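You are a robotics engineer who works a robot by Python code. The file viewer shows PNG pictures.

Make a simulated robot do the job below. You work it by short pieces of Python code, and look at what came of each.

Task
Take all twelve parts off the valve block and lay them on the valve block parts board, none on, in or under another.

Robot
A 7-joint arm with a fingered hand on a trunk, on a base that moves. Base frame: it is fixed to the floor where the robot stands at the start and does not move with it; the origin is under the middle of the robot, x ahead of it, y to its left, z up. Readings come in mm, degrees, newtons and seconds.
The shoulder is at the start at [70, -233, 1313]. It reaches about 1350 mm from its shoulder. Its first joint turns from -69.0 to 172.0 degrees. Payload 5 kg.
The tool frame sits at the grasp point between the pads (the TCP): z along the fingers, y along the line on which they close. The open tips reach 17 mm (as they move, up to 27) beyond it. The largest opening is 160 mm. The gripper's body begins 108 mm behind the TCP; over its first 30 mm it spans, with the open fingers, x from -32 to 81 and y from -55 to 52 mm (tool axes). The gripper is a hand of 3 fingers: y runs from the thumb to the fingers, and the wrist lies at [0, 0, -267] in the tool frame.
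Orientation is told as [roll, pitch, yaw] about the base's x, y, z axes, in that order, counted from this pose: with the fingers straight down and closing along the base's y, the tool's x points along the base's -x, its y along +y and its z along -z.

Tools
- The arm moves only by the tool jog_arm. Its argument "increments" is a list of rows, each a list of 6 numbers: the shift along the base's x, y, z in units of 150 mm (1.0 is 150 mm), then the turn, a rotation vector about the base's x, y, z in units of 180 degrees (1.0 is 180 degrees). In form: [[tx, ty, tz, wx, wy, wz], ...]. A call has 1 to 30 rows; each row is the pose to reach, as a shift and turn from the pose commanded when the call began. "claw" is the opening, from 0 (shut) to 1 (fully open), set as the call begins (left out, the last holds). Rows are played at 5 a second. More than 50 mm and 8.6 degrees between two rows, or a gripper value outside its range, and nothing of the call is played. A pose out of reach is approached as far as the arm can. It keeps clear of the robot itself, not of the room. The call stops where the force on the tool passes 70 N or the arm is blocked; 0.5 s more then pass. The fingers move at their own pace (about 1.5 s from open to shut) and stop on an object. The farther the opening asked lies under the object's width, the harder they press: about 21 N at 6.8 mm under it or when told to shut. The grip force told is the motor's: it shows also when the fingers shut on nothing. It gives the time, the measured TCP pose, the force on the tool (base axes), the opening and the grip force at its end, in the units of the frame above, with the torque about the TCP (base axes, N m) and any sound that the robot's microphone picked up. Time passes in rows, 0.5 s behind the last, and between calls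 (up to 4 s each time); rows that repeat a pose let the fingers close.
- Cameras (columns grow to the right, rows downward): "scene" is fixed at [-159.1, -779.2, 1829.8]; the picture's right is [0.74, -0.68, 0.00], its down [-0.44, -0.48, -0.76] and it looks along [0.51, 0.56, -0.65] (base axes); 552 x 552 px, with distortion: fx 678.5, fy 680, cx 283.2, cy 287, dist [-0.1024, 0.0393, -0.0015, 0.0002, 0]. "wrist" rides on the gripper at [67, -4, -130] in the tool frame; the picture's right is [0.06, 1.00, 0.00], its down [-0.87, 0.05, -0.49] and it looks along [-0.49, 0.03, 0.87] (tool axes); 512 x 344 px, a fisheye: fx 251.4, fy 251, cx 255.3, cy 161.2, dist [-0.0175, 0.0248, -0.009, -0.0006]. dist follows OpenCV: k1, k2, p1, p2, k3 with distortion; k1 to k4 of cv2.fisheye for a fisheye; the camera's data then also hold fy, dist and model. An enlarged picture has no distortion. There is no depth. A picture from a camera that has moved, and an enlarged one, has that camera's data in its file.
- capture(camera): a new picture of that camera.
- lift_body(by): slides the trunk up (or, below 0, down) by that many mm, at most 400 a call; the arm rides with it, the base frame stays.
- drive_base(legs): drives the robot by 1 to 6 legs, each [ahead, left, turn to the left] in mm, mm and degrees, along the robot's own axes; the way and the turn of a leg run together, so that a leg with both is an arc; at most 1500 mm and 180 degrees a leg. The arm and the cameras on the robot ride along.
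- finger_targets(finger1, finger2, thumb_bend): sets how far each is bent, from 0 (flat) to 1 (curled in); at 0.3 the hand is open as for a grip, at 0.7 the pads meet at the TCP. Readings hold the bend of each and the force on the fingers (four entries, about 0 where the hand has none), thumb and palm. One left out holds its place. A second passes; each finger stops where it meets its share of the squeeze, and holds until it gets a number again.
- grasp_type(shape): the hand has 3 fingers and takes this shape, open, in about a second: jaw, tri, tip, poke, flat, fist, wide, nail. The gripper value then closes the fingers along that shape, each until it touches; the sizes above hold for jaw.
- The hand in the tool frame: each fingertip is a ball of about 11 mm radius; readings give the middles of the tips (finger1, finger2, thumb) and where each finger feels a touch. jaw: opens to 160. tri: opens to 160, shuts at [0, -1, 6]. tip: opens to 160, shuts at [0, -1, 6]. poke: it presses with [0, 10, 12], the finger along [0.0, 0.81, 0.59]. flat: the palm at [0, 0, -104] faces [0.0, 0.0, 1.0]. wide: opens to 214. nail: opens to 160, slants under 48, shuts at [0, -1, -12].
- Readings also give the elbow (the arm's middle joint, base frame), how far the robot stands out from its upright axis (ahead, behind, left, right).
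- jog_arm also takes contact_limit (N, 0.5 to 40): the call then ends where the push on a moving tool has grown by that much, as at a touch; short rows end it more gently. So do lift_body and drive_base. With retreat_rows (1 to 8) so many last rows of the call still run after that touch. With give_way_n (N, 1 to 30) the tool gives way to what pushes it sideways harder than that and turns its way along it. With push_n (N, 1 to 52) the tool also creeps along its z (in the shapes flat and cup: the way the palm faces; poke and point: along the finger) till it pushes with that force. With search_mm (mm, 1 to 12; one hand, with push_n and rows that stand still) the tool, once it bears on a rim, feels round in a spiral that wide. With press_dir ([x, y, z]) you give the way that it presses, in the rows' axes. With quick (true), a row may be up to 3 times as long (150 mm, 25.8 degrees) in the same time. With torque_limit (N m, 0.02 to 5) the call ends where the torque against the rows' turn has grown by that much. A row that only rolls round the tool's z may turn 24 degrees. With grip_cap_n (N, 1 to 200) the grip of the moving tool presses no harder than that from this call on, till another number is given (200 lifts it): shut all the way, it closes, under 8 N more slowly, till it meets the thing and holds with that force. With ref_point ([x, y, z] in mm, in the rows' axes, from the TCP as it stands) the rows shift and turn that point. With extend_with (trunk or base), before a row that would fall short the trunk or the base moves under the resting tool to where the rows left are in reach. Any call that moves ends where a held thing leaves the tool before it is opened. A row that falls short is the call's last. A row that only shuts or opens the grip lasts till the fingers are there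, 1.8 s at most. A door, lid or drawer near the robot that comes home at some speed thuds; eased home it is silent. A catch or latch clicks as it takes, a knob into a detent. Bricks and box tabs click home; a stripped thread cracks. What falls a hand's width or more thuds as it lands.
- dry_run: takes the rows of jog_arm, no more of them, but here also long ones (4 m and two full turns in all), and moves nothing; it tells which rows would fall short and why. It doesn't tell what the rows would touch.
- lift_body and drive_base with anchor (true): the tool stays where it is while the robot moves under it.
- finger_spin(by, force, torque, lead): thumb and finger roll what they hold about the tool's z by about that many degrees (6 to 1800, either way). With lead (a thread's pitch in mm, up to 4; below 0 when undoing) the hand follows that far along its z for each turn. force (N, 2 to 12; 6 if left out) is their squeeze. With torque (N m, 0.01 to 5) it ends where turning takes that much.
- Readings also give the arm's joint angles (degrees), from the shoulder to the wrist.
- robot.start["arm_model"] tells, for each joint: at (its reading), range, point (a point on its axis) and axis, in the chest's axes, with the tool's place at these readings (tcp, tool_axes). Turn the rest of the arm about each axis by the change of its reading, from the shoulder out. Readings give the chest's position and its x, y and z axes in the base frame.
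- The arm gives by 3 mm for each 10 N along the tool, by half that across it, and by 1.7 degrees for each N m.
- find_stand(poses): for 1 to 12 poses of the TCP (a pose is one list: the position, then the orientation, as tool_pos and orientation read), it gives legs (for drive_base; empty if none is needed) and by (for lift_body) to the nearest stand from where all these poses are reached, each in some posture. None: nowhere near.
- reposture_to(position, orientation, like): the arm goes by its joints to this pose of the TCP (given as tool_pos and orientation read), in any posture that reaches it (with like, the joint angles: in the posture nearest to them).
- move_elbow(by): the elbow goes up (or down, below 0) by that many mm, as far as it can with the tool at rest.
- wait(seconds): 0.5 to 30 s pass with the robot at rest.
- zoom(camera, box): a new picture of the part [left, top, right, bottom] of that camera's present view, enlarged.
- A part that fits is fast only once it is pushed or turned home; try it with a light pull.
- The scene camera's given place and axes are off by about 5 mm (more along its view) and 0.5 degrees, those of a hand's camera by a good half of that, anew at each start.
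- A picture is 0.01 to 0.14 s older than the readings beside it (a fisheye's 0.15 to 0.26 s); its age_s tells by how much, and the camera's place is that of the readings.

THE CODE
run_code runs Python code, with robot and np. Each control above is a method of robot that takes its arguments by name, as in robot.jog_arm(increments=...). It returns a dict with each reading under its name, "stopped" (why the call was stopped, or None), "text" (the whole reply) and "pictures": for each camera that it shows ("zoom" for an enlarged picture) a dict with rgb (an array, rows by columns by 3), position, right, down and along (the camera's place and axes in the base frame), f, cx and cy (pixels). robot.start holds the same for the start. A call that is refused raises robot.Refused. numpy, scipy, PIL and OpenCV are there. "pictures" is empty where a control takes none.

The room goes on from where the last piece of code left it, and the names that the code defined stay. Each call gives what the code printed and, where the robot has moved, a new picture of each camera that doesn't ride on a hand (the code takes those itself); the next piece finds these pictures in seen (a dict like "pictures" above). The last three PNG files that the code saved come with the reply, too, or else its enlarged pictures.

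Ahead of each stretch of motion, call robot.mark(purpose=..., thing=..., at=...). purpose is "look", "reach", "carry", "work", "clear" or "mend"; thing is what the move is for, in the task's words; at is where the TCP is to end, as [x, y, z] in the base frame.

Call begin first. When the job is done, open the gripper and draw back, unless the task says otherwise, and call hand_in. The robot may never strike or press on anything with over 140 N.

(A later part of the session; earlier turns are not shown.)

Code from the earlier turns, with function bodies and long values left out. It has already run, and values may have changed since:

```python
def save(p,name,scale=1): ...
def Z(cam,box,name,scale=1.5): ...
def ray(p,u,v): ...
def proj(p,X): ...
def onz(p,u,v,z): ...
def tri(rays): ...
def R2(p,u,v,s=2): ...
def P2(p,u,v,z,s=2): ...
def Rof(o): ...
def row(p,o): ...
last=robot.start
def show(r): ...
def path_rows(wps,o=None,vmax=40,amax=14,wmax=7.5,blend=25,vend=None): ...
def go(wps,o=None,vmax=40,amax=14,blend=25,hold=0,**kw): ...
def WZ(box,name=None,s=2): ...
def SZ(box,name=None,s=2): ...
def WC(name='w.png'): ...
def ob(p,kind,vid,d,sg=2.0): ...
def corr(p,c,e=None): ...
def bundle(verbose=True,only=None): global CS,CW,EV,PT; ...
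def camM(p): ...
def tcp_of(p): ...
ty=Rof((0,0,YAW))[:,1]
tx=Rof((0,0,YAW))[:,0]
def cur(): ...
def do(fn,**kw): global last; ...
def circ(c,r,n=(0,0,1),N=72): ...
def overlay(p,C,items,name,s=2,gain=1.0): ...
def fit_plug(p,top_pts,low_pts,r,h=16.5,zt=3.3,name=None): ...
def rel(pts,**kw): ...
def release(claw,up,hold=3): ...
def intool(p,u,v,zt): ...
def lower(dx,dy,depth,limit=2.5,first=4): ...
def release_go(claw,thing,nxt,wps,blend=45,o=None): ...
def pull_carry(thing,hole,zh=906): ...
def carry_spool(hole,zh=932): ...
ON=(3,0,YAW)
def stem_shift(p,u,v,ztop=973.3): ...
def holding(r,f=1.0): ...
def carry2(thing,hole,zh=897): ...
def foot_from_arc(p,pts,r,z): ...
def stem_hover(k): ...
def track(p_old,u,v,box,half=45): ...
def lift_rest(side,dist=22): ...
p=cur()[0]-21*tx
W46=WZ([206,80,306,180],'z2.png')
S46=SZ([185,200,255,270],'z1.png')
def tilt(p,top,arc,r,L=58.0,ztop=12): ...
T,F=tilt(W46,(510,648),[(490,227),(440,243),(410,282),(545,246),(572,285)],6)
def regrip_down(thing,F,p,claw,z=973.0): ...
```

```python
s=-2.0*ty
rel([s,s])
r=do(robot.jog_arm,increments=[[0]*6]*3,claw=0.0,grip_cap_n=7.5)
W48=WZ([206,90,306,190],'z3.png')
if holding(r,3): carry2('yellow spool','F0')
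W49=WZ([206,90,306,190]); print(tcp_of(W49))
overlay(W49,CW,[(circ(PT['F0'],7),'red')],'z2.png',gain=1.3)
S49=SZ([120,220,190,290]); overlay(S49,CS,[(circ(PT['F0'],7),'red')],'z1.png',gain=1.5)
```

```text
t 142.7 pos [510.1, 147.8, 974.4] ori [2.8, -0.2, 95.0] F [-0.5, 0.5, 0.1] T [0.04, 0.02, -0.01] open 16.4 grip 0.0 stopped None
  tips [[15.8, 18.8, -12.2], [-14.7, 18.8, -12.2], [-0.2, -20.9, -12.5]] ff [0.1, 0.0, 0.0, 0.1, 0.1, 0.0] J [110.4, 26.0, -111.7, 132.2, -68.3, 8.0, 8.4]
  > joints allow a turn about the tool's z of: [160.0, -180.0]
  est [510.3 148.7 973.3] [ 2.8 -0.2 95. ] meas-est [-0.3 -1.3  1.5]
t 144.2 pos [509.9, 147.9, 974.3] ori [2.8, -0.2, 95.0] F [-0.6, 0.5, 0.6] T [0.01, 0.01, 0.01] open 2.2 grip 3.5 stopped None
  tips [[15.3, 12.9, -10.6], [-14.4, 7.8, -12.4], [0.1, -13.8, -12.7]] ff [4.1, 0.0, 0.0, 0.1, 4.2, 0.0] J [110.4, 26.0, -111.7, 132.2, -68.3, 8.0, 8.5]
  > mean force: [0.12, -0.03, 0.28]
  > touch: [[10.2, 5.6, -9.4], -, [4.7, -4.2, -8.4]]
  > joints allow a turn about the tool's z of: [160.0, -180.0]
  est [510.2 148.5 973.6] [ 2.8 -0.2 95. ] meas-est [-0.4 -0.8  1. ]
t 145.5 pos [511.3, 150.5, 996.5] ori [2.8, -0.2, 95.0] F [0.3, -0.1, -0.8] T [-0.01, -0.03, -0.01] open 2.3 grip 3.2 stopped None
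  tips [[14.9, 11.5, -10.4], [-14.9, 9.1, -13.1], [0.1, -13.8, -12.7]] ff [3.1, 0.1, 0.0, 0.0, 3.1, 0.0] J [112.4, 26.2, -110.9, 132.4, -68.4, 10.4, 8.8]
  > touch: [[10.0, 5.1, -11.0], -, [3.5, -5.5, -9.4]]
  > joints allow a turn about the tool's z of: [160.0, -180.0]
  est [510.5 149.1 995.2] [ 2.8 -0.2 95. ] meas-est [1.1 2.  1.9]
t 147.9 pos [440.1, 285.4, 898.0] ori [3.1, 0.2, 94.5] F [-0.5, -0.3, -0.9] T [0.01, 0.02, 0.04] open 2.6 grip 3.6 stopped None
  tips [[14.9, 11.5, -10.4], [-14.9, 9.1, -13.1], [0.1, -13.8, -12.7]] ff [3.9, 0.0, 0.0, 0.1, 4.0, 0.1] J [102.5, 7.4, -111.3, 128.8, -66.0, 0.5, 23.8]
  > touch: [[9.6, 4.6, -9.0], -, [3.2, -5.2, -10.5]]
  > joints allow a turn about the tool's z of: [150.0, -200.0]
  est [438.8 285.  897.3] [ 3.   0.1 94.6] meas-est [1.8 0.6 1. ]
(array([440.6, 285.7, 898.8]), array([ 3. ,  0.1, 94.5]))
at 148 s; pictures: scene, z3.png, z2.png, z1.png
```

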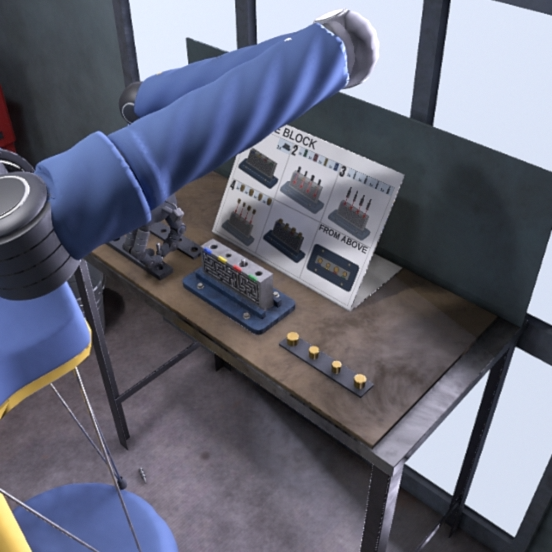

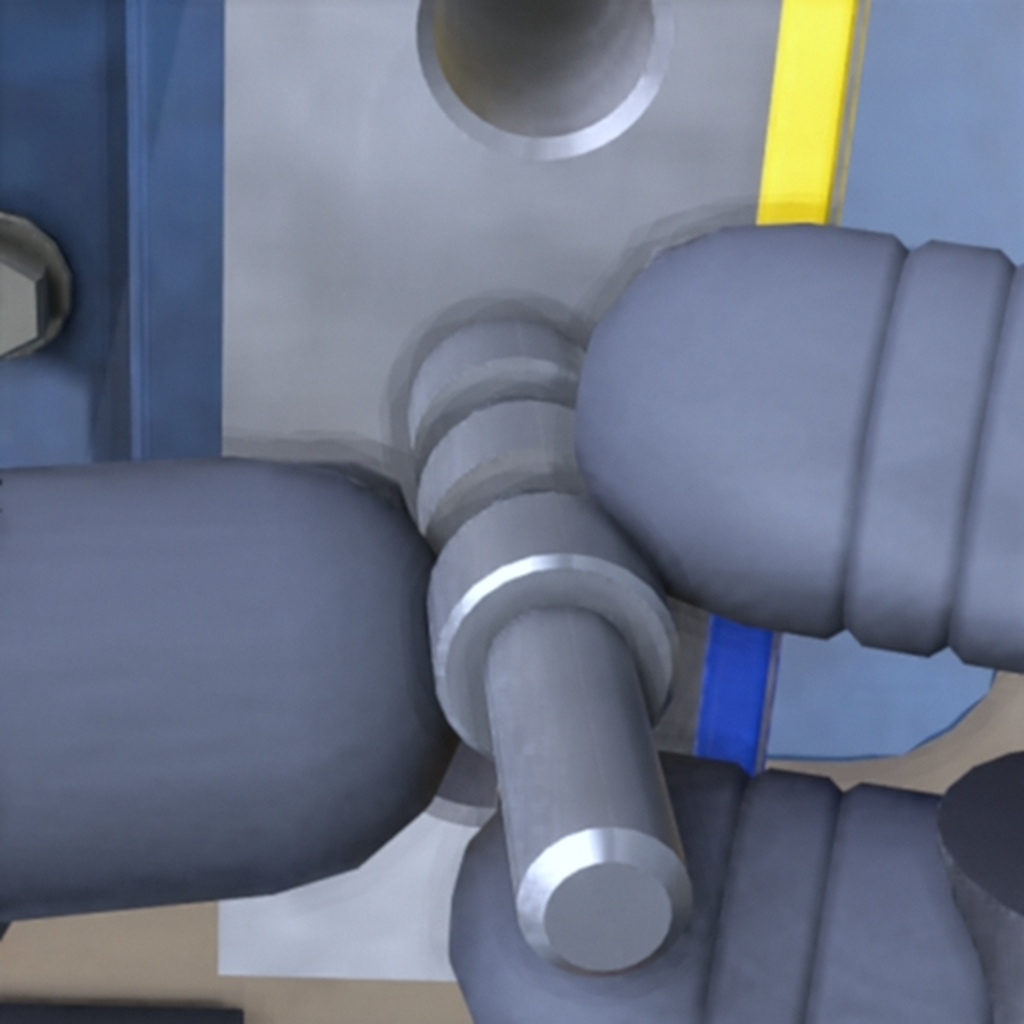

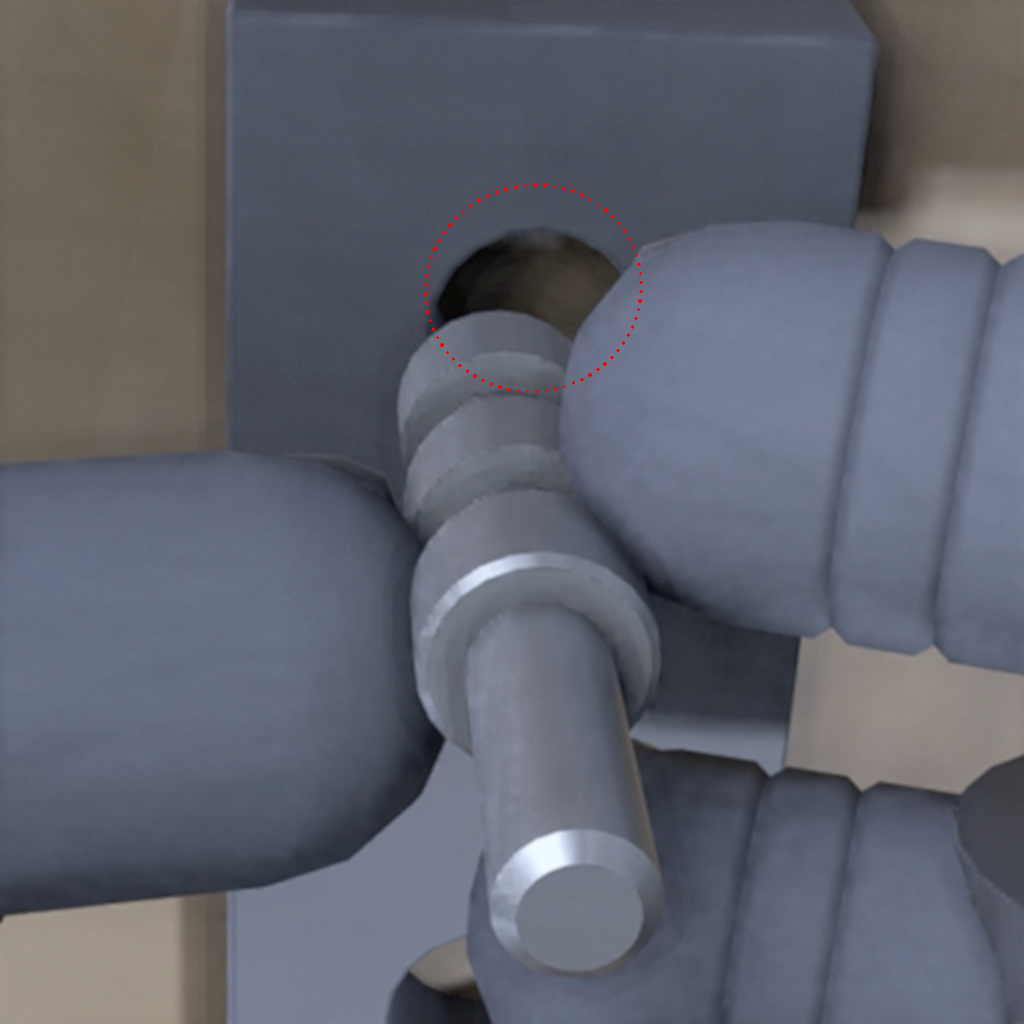

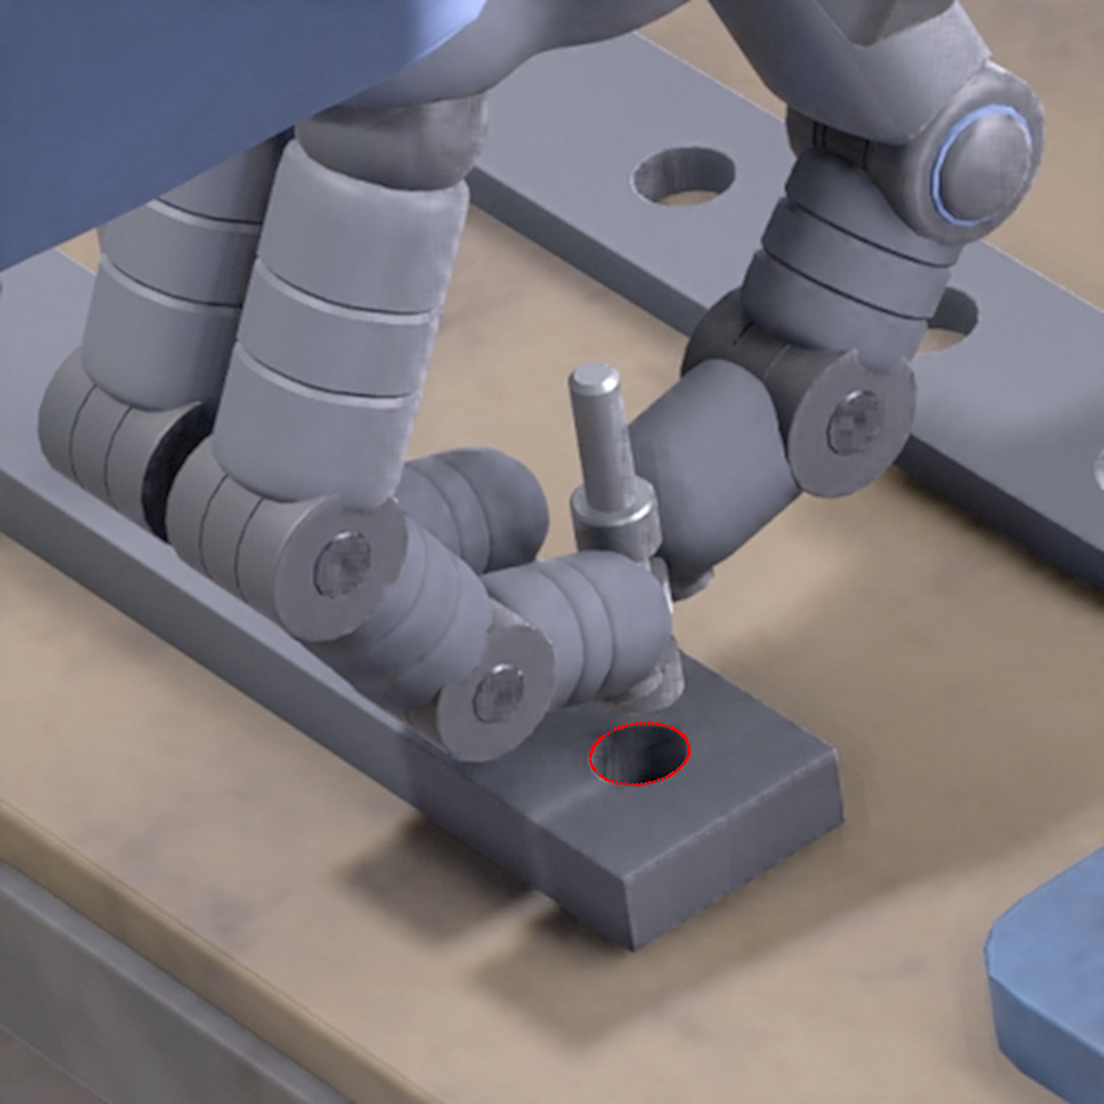

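```python
p,u,v=track(W49,536,240,[206,90,306,190],half=60); du,dv=u-536,v-240
tp,to=tcp_of(p); zoff=0.5*(tp[2]-last['tool_pos'][2])
F,res=foot_from_arc(p,[(497,311),(445,326),(410,362),(398,410),(545,322),(570,342)],6,tp[2]-12)
H,res2=foot_from_arc(p,[(a+du,b+dv) for a,b in [(536,227),(480,245),(440,290),(429,330),(590,243),(620,270)]],7,877+zoff)
d=H-F; print(F,res,H,res2,d)
if np.hypot(*d[:2])<4: lower(d[0],d[1],22,limit=2.5,first=3)
W50=WZ([206,90,306,190],'z2.png'); S50=SZ([120,220,190,290],'z1.png')
```

```text
moved px 0 0 1.0
[440.9 281.7 886.8] [-0.  -0.  -0.   0.1  0.   0. ] [438.1 280.3 877.4] [ 0.2  0.  -0.1 -0.  -0.  -0.1] [-2.9 -1.4 -9.4]
t 149.3 pos [434.8, 283.4, 887.4] ori [3.0, 0.1, 94.5] F [1.0, 0.6, -0.5] T [0.02, 0.0, 0.02] open 2.2 grip 4.8 stopped stopped in row 5: the force on the tool changed by as much as was asked; the commanded pose now lies on the row's line, as far along as the tool got
  tips [[15.0, 11.9, -11.8], [-14.9, 9.1, -13.1], [0.4, -15.3, -12.2]] ff [3.3, 0.0, 0.0, 0.1, 3.7, 0.0] J [101.6, 7.1, -111.8, 129.0, -66.0, -0.7, 24.1]
  > touch: [[9.9, 4.8, -9.8], -, [4.3, -4.8, -10.4]]
  > joints allow a turn about the tool's z of: [150.0, -200.0]
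  > stopped in row 5: the force on the tool changed by as much as was asked; the commanded pose now lies on the row's line, as far along as the tool got
  est [434.8 283.4 887.4] [ 3.   0.1 94.5] meas-est [-1.2 -0.2 12.6]
at 149 s; pictures: scene, z2.png, z1.png
```

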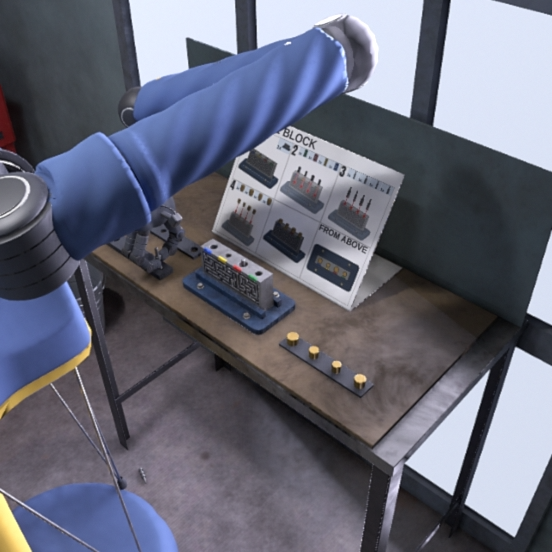

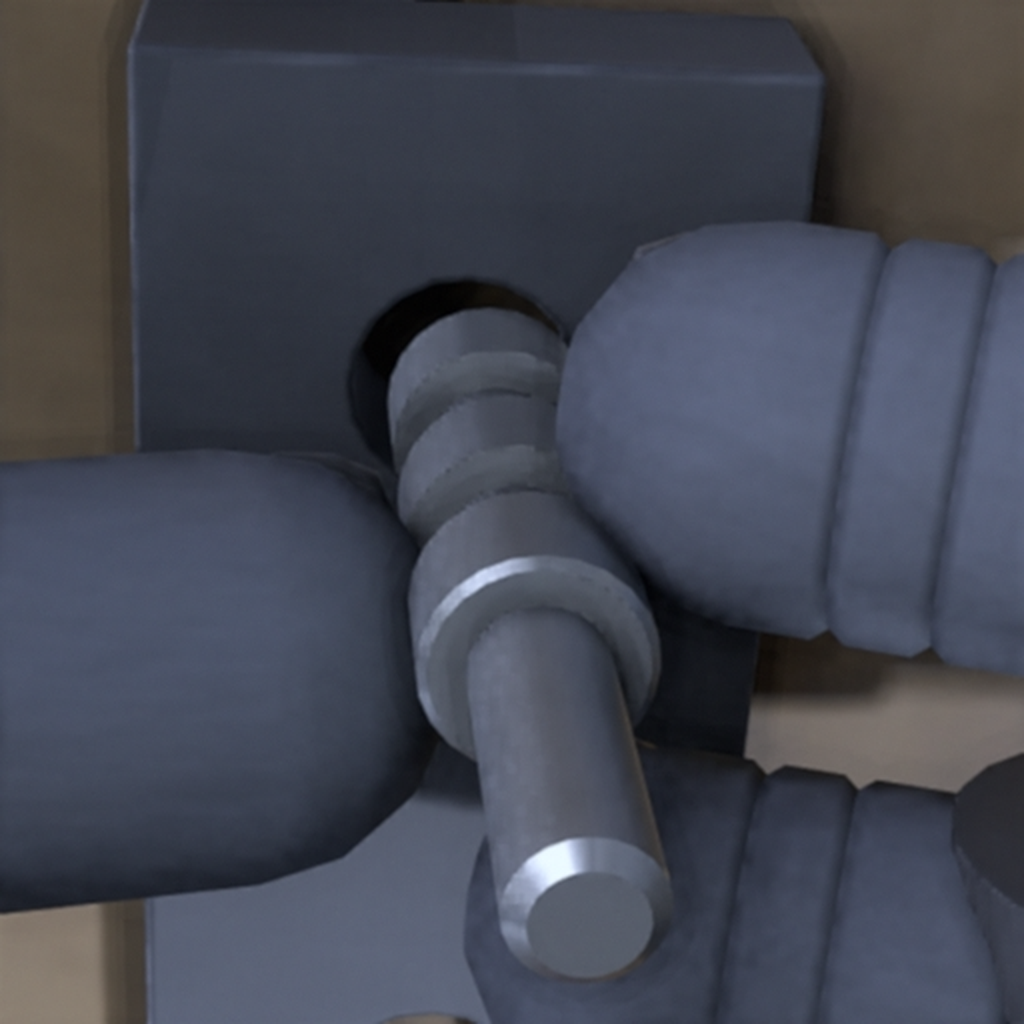

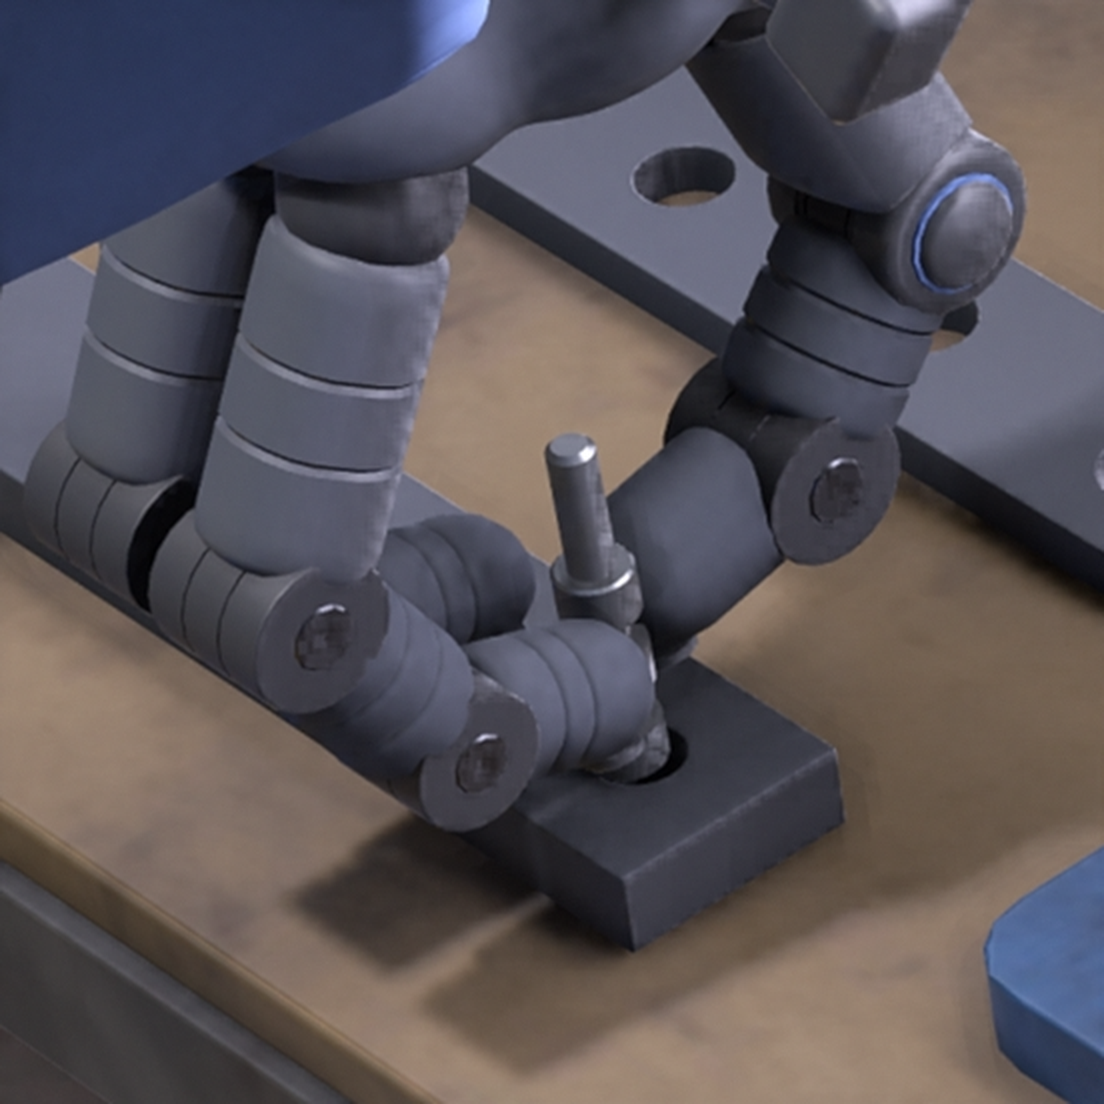

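```python
rel([(1.5,-0.8,0.3),(1.7,-0.8,-1.5),(1.9,-0.8,-4),(2.1,-0.8,-7),(2.2,-0.8,-9.5),(2.2,-0.8,-12)],contact_limit=2.5)
W50=WZ([206,90,306,190],'z2.png'); S50=SZ([120,220,190,290],'z1.png')
```

```text
t 150.9 pos [437.5, 282.7, 875.3] ori [3.0, 0.1, 94.5] F [0.0, -0.5, 1.1] T [0.01, -0.04, 0.01] open 2.8 grip 3.6 stopped None
  tips [[15.0, 11.9, -11.8], [-14.5, 10.3, -12.4], [0.4, -14.0, -13.0]] ff [3.5, 0.1, 0.1, 0.0, 4.6, 0.0] J [100.6, 7.1, -112.6, 128.2, -65.9, -1.8, 23.3]
  > touch: [[9.4, 5.1, -9.0], -, [2.7, -7.9, -8.1]]
  > joints allow a turn about the tool's z of: [150.0, -200.0]
  est [437.1 282.6 875.4] [ 3.   0.1 94.5] meas-est [ 0.5  0.1 -0.1]
at 151 s; pictures: scene, z2.png, z1.png
```

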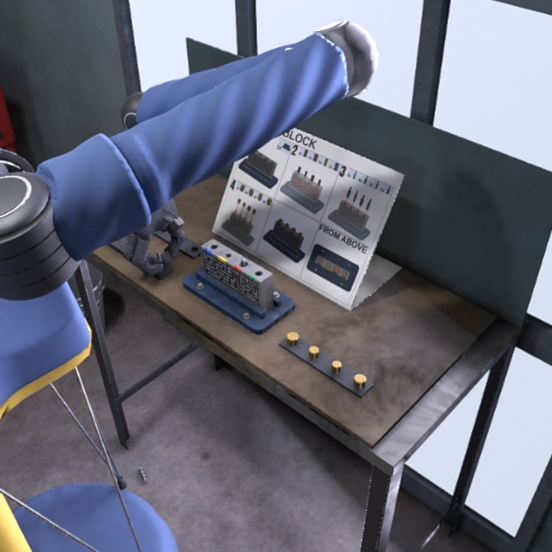

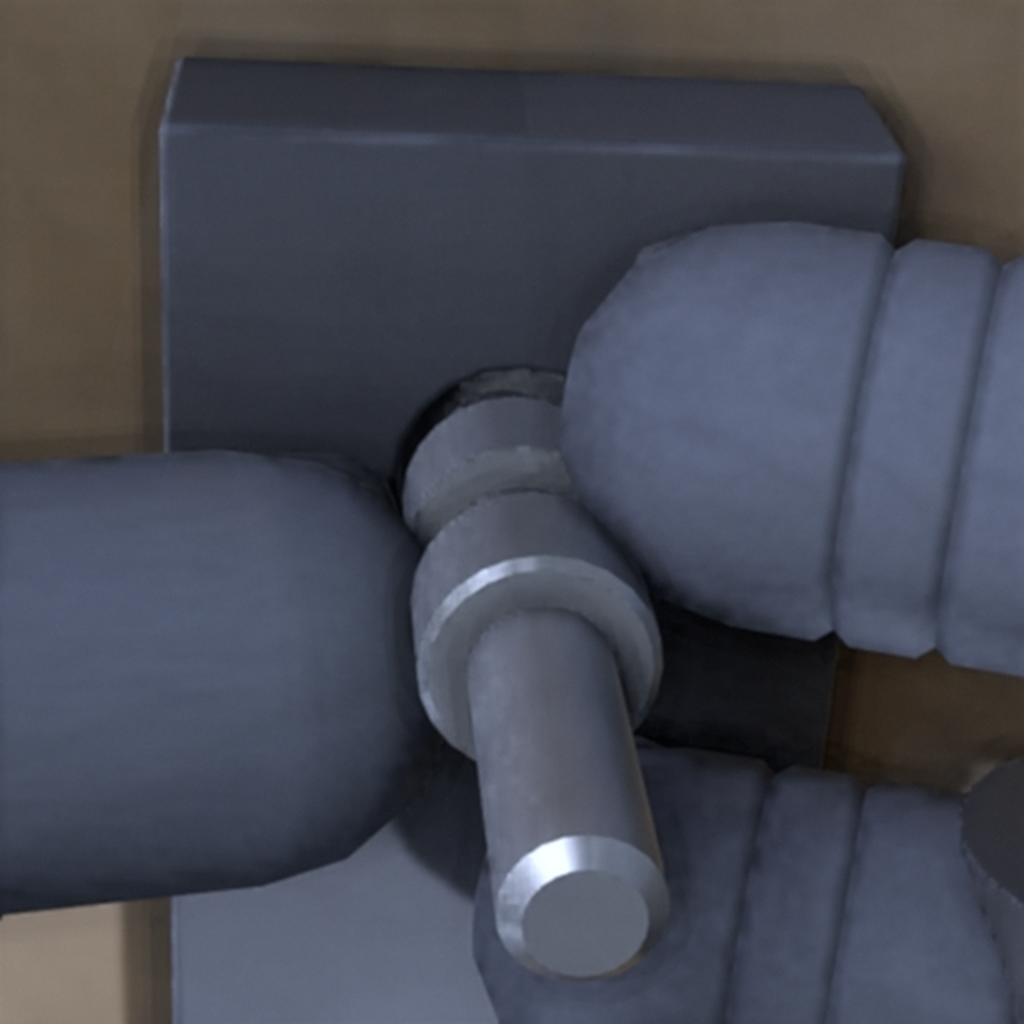

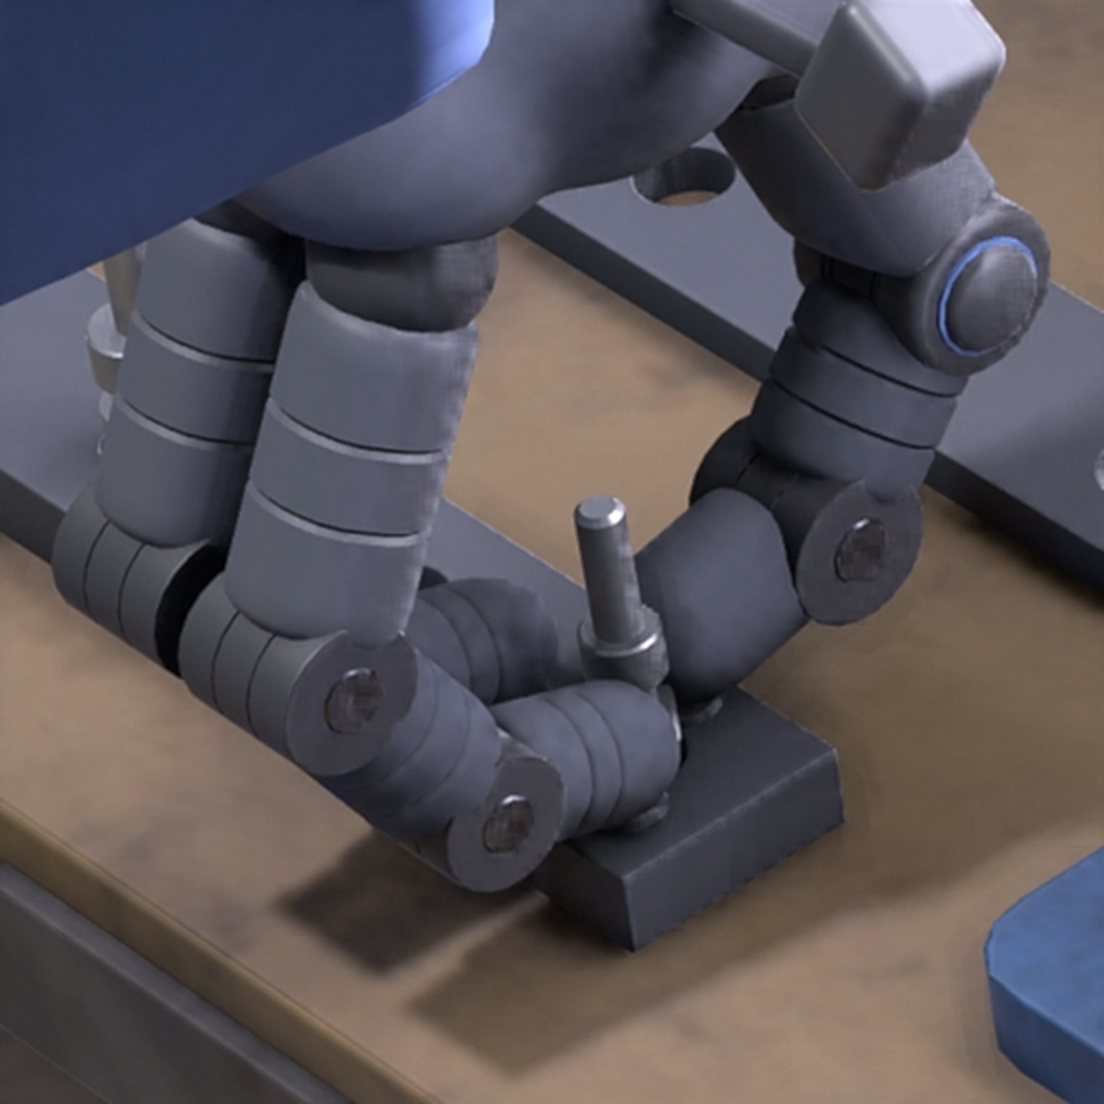

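```python
robot.mark(purpose='clear',thing='yellow spool',at=[437,283,932])
do(robot.jog_arm,increments=[[0,0,z/150,0,0,0] for z in (0.5,0.8,1.0,6,20,38,56)],claw=0.15)
G=stem_hover('r')
robot.mark(purpose='reach',thing='red spool',at=[float(G[0]),float(G[1]),960.5])
go([(445,272,1000),G+[-4,40,28],G],o=ON,claw=0.11,blend=40)
W51=WZ([196,80,316,200],'z2.png'); print(tcp_of(W51))
```

```text
t 153.8 pos [437.3, 282.4, 931.4] ori [3.0, 0.1, 94.5] F [-0.6, -0.9, -0.8] T [-0.01, 0.0, 0.02] open 23.5 grip 0.0 stopped None
  tips [[15.0, 22.9, -10.4], [-15.5, 21.8, -11.7], [0.0, -24.5, -13.2]] ff [0.0, 0.1, 0.0, 0.1, 0.0, 0.0] J [104.9, 8.3, -108.9, 130.4, -66.9, 3.4, 25.1]
  > joints allow a turn about the tool's z of: [150.0, -200.0]
  est [437.2 282.6 931.4] [ 3.   0.1 94.5] meas-est [ 0.2 -0.2  0. ]
t 156.0 pos [515.8, 81.5, 975.9] ori [3.0, 0.0, 94.5] F [1.0, -0.1, 0.2] T [0.01, 0.01, 0.0] open 17.2 grip 0.1 stopped None
  tips [[15.4, 18.9, -11.6], [-15.5, 18.9, -11.8], [0.4, -21.0, -13.2]] ff [0.1, 0.0, 0.0, 0.1, 0.0, 0.0] J [110.8, 33.8, -112.9, 133.9, -70.4, 7.9, 2.7]
  > joints allow a turn about the tool's z of: [170.0, -170.0]
  est [514.6  82.6 977.4] [ 3.   0.  94.6] meas-est [ 1.7 -1.6 -2.1]
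(array([517.5,  82.2, 976.8]), array([ 3. ,  0.1, 94.4]))
at 156 s; pictures: scene, z2.png
```

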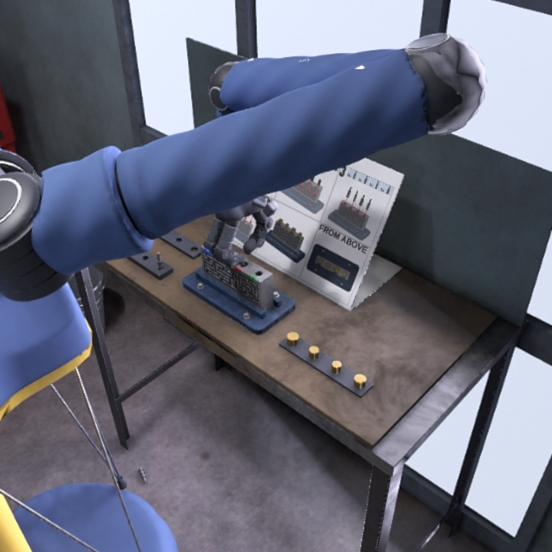

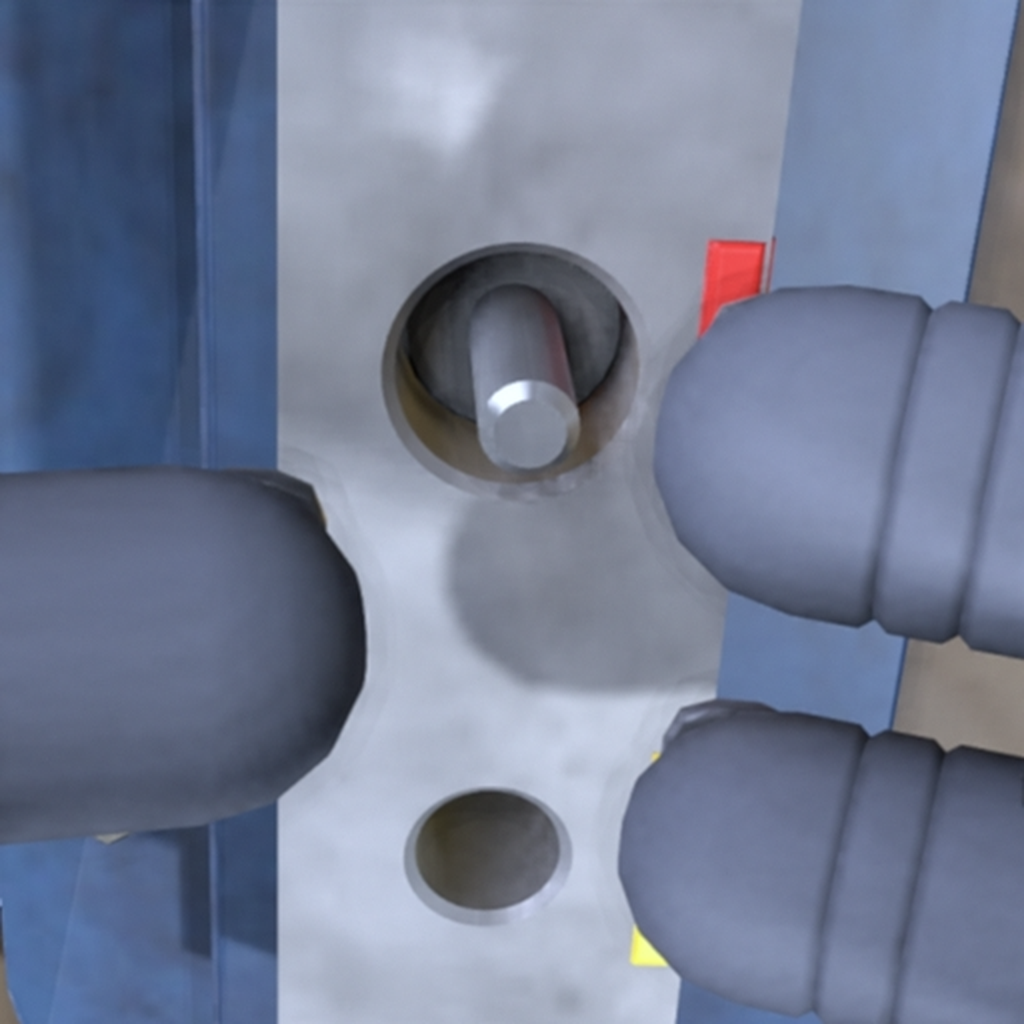

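```python
p,u,v=track(W51,528,425,[196,80,316,200])
d=stem_shift(p,u,v)
lower(d[0]*.7,d[1]*.5,-d[2]+2.5,limit=2.0,first=3)
W52=WZ([216,100,296,180],'z1.png')
```

```text
moved px 0 0 1.0
stem [516.7  74.2 973.7] shift [ -1.6  -2.  -15.1]
t 158.0 pos [513.9, 81.0, 961.3] ori [3.0, 0.1, 94.6] F [0.0, 0.1, 0.9] T [0.0, -0.02, 0.01] open 17.2 grip 0.1 stopped stopped in row 6: the force on the tool changed by as much as was asked; the commanded pose now lies on the row's line, as far along as the tool got
  tips [[15.4, 18.9, -11.6], [-15.5, 18.9, -11.8], [0.4, -21.0, -13.2]] ff [0.1, 0.1, 0.0, 0.0, 1.5, 0.0] J [110.0, 33.4, -114.0, 134.1, -69.7, 6.1, 3.0]
  > touch: [-, -, [-0.4, -19.9, -2.3]]
  > joints allow a turn about the tool's z of: [170.0, -170.0]
  > stopped in row 6: the force on the tool changed by as much as was asked; the commanded pose now lies on the row's line, as far along as the tool got
  est [513.9  81.  961.3] [ 3.   0.1 94.6] meas-est [ 0.4 -0.6  2.4]
at 158 s; pictures: scene, z1.png
```

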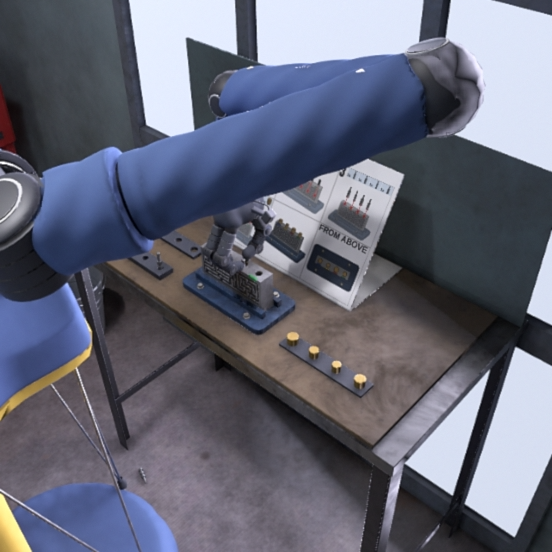

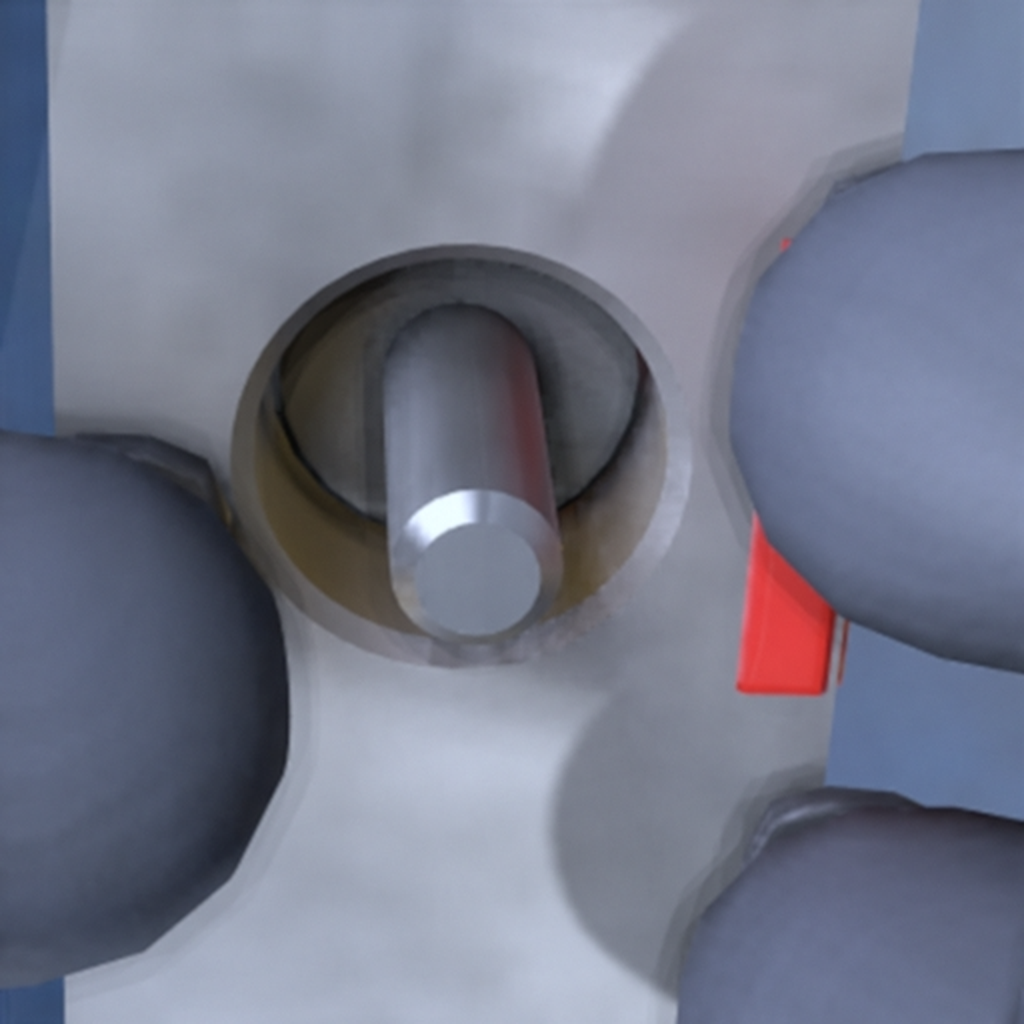

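```python
s=-1.3*ty-0.9*tx
rel([s+[0,0,0.3]]*2)
r=do(robot.jog_arm,increments=[[0]*6]*4,claw=0.0,grip_cap_n=6,push_n=2)
W53=WZ([216,100,296,180],'z1.png')
```

```text
t 158.6 pos [515.6, 84.4, 961.7] ori [3.0, 0.1, 94.6] F [-0.6, 0.0, 0.5] T [0.0, 0.02, -0.03] open 16.9 grip 0.0 stopped None
  tips [[15.4, 18.9, -11.6], [-15.5, 18.9, -11.8], [0.4, -21.0, -13.2]] ff [0.0, 0.0, 0.0, 0.0, 0.7, 0.0] J [109.9, 33.1, -113.9, 133.8, -69.7, 6.3, 3.0]
  > touch: [-, -, [-0.2, -17.8, -0.8]]
  > joints allow a turn about the tool's z of: [170.0, -170.0]
  est [515.3  82.7 961.6] [ 3.   0.1 94.6] meas-est [0.5 2.4 0.1]
t 160.3 pos [515.2, 84.1, 961.5] ori [3.0, 0.1, 94.6] F [-0.1, 0.0, 1.7] T [-0.03, -0.03, 0.0] open 0.0 grip 6.0 stopped None
  tips [[14.7, 9.4, -11.5], [-14.8, 7.5, -13.6], [0.0, -11.9, -14.3]] ff [4.7, 0.0, 0.0, 0.0, 4.9, 0.1] J [109.8, 33.2, -114.0, 133.8, -69.7, 6.2, 2.9]
  > mean force: [0.0, -0.19, 0.98]
  > touch: [[8.6, 2.9, -5.5], -, [6.4, -5.0, -3.8]]
  > joints allow a turn about the tool's z of: [170.0, -170.0]
  est [515.2  84.1 961.5] [ 3.   0.1 94.6] meas-est [-0.1  1.4 -0.1]
at 160 s; pictures: scene, z1.png
```

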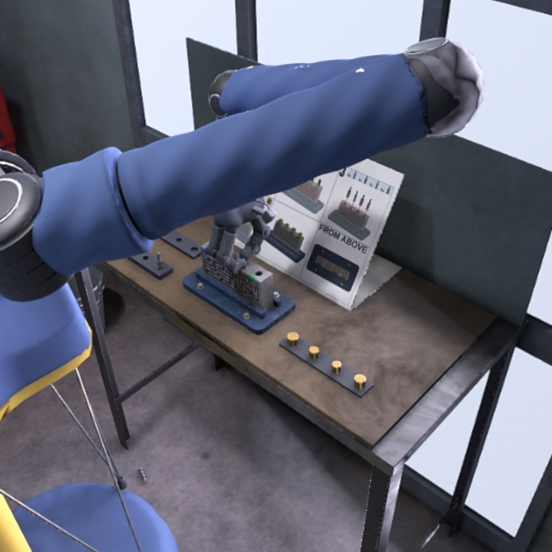

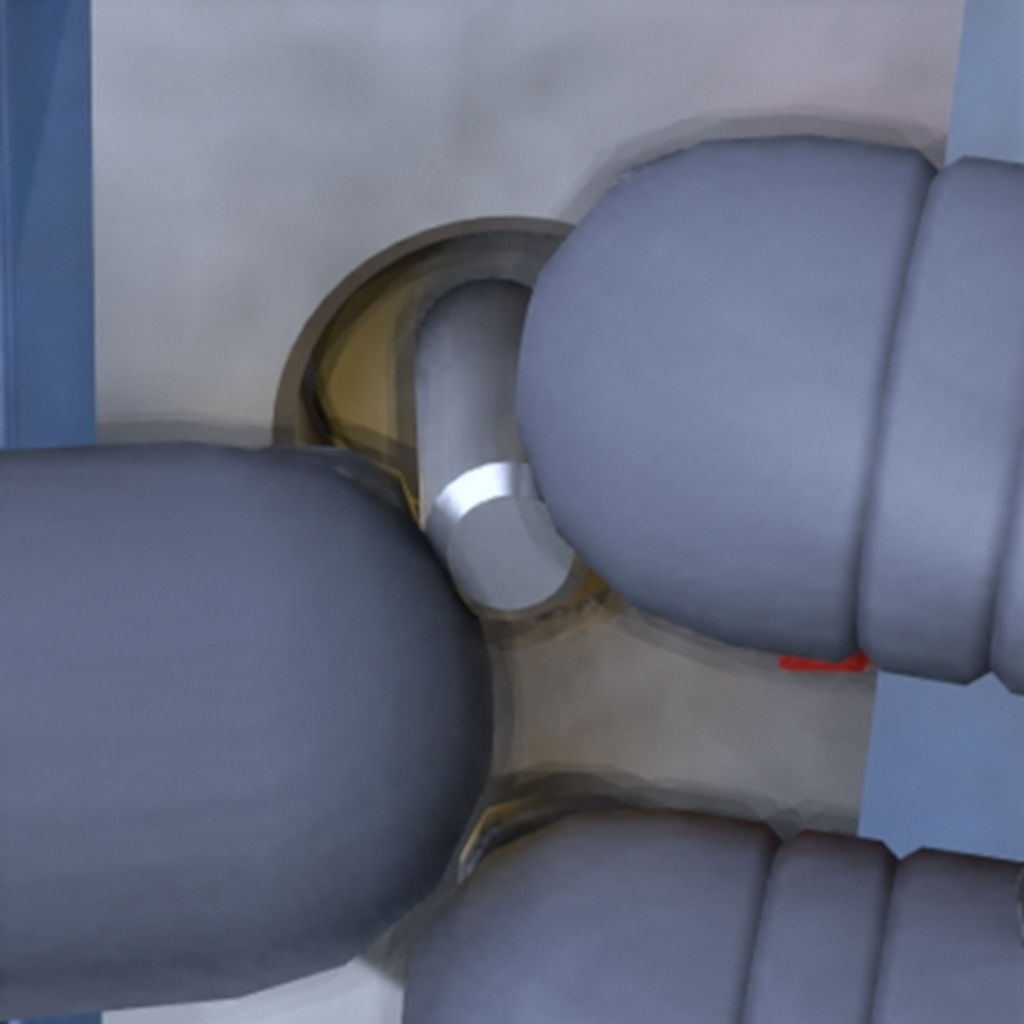

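```python
p=cur()[0]-23*tx
robot.mark(purpose='carry',thing='red spool',at=[float(p[0]),float(p[1]),1008.])
lift_rest(-1,23)
W54=WZ([206,80,306,180],'z2.png'); S54=SZ([195,205,265,275],'z1.png')
```

```text
t 163.0 pos [513.8, 83.5, 1011.9] ori [3.0, 0.1, 94.6] F [0.1, 0.6, -1.2] T [0.0, -0.02, 0.01] open 0.0 grip 6.1 stopped None
  tips [[14.9, 10.4, -10.8], [-14.8, 7.5, -13.6], [-0.2, -12.3, -13.3]] ff [4.1, 0.0, 0.0, 0.1, 4.1, 0.0] J [114.1, 33.9, -111.3, 134.6, -71.0, 11.8, 3.7]
  > touch: [[9.0, 3.2, -4.9], -, [6.5, -4.3, -5.2]]
  > joints allow a turn about the tool's z of: [170.0, -170.0]
  est [ 514.8   83.9 1012.7] [ 3.   0.1 94.6] meas-est [-1.4 -0.6 -1.1]
t 165.2 pos [511.2, 106.6, 1007.8] ori [3.0, 0.1, 94.6] F [-0.3, -0.1, 0.3] T [0.02, 0.02, 0.0] open 0.0 grip 5.3 stopped stopped in row 8: the force on the tool changed by as much as was asked; the commanded pose now lies on the row's line, as far along as the tool got
  tips [[14.9, 10.4, -10.8], [-14.8, 7.5, -13.6], [-0.2, -12.3, -13.3]] ff [4.9, 0.0, 0.0, 0.1, 4.7, 0.1] J [113.2, 31.4, -110.4, 134.2, -70.8, 11.6, 6.0]
  > touch: [[8.8, 3.1, -4.1], -, [7.0, -4.9, -4.7]]
  > joints allow a turn about the tool's z of: [160.0, -170.0]
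  > stopped in row 8: the force on the tool changed by as much as was asked; the commanded pose now lies on the row's line, as far along as the tool got
  est [ 511.2  106.6 1007.8] [ 3.   0.1 94.6] meas-est [-1.7 -0.2  2.1]
at 165 s; pictures: scene, z2.png, z1.png
```

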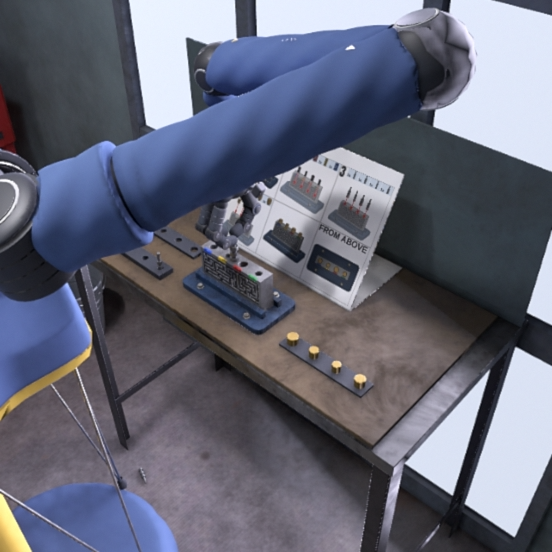

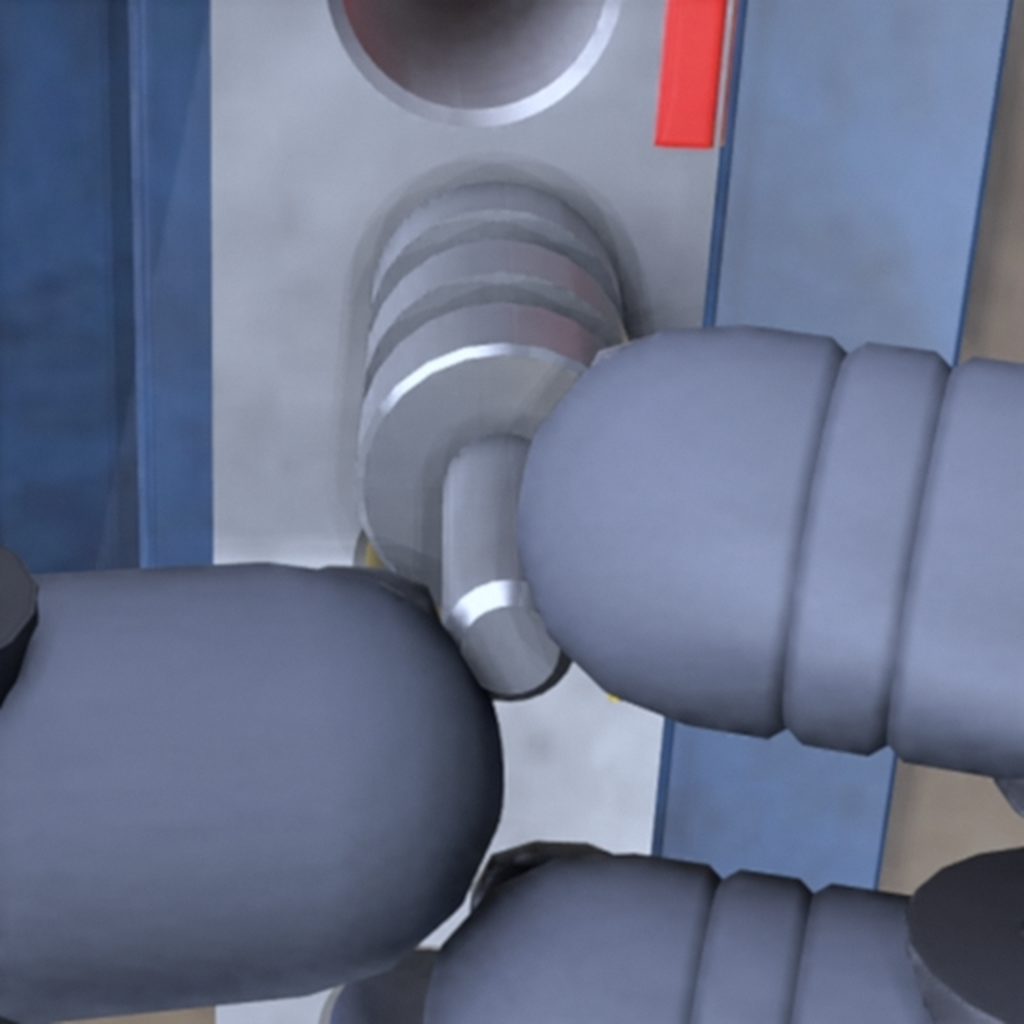

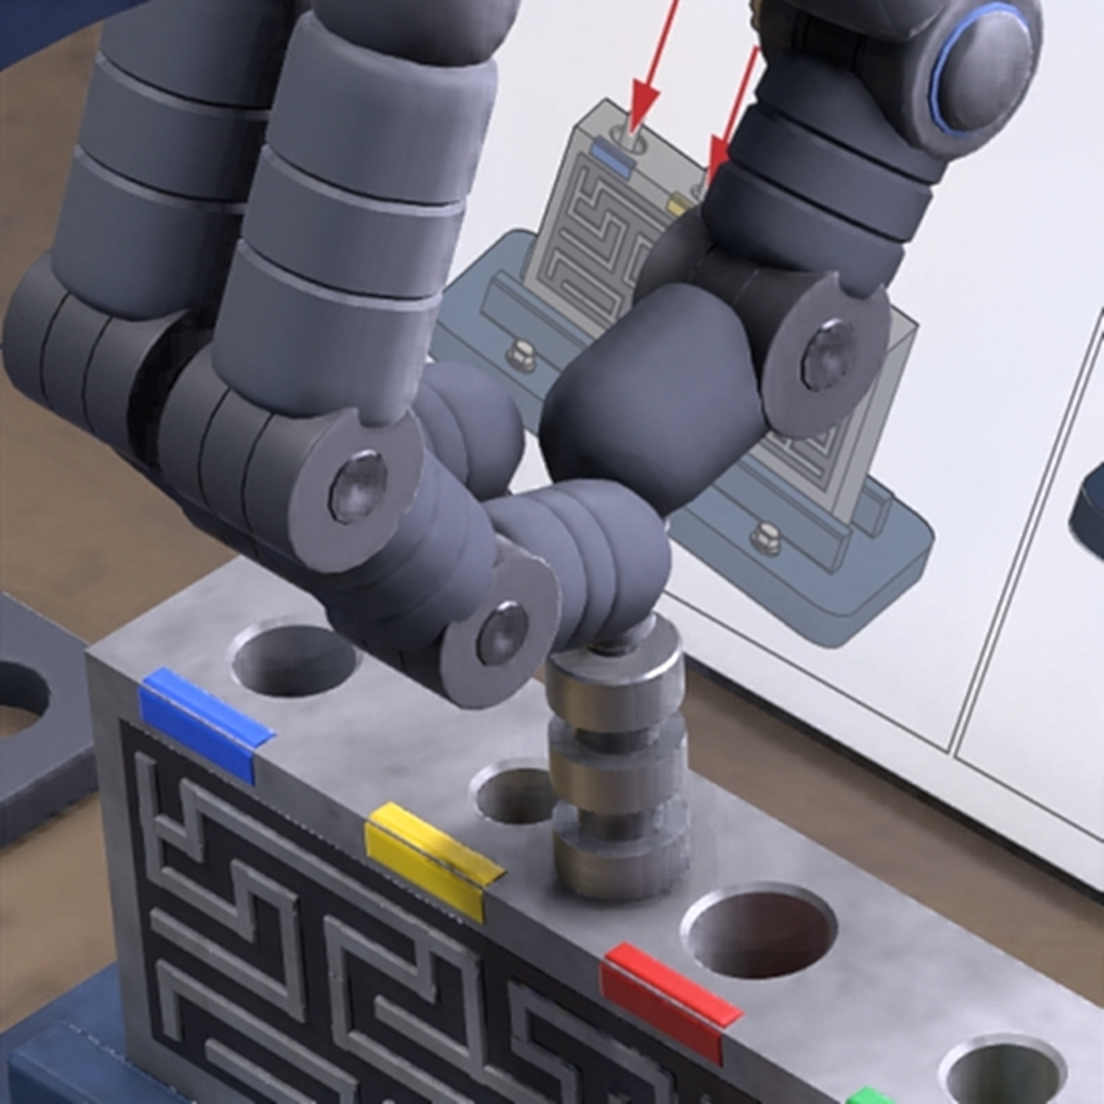

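```python
T,F=tilt(W54,(508,638),[(497,182),(430,198),(378,258),(560,199),(610,252)],9)
regrip_down('red spool',F+[0.8,0,0],W54,0.145)
W55=WZ([206,90,306,190],'z2.png'); S55=SZ([195,210,265,280],'z1.png')
```

```text
top [ 514.   100.4 1021. ] foot [512.1 100.  963. ] [-0.2  0.   0.2 -0.1  0.2] tilt deg [1.8 0.4]
[-0.4 -0.6] -35.38513318190917
t 168.1 pos [512.1, 103.5, 972.5] ori [3.2, 0.2, 94.5] F [-0.2, 0.3, 0.4] T [0.03, 0.0, 0.02] open 21.6 grip 0.1 stopped None
  tips [[15.4, 21.7, -11.1], [-14.8, 22.3, -12.5], [0.1, -23.9, -12.8]] ff [0.0, 0.1, 0.0, 0.0, 0.0, 0.0] J [110.0, 31.1, -111.8, 133.5, -70.3, 7.7, 5.2]
  > joints allow a turn about the tool's z of: [160.0, -170.0]
  est [511.2 105.2 972.4] [ 3.1  0.1 94.6] meas-est [ 1.3 -2.5  0.1]
at 168 s; pictures: scene, z2.png, z1.png
```

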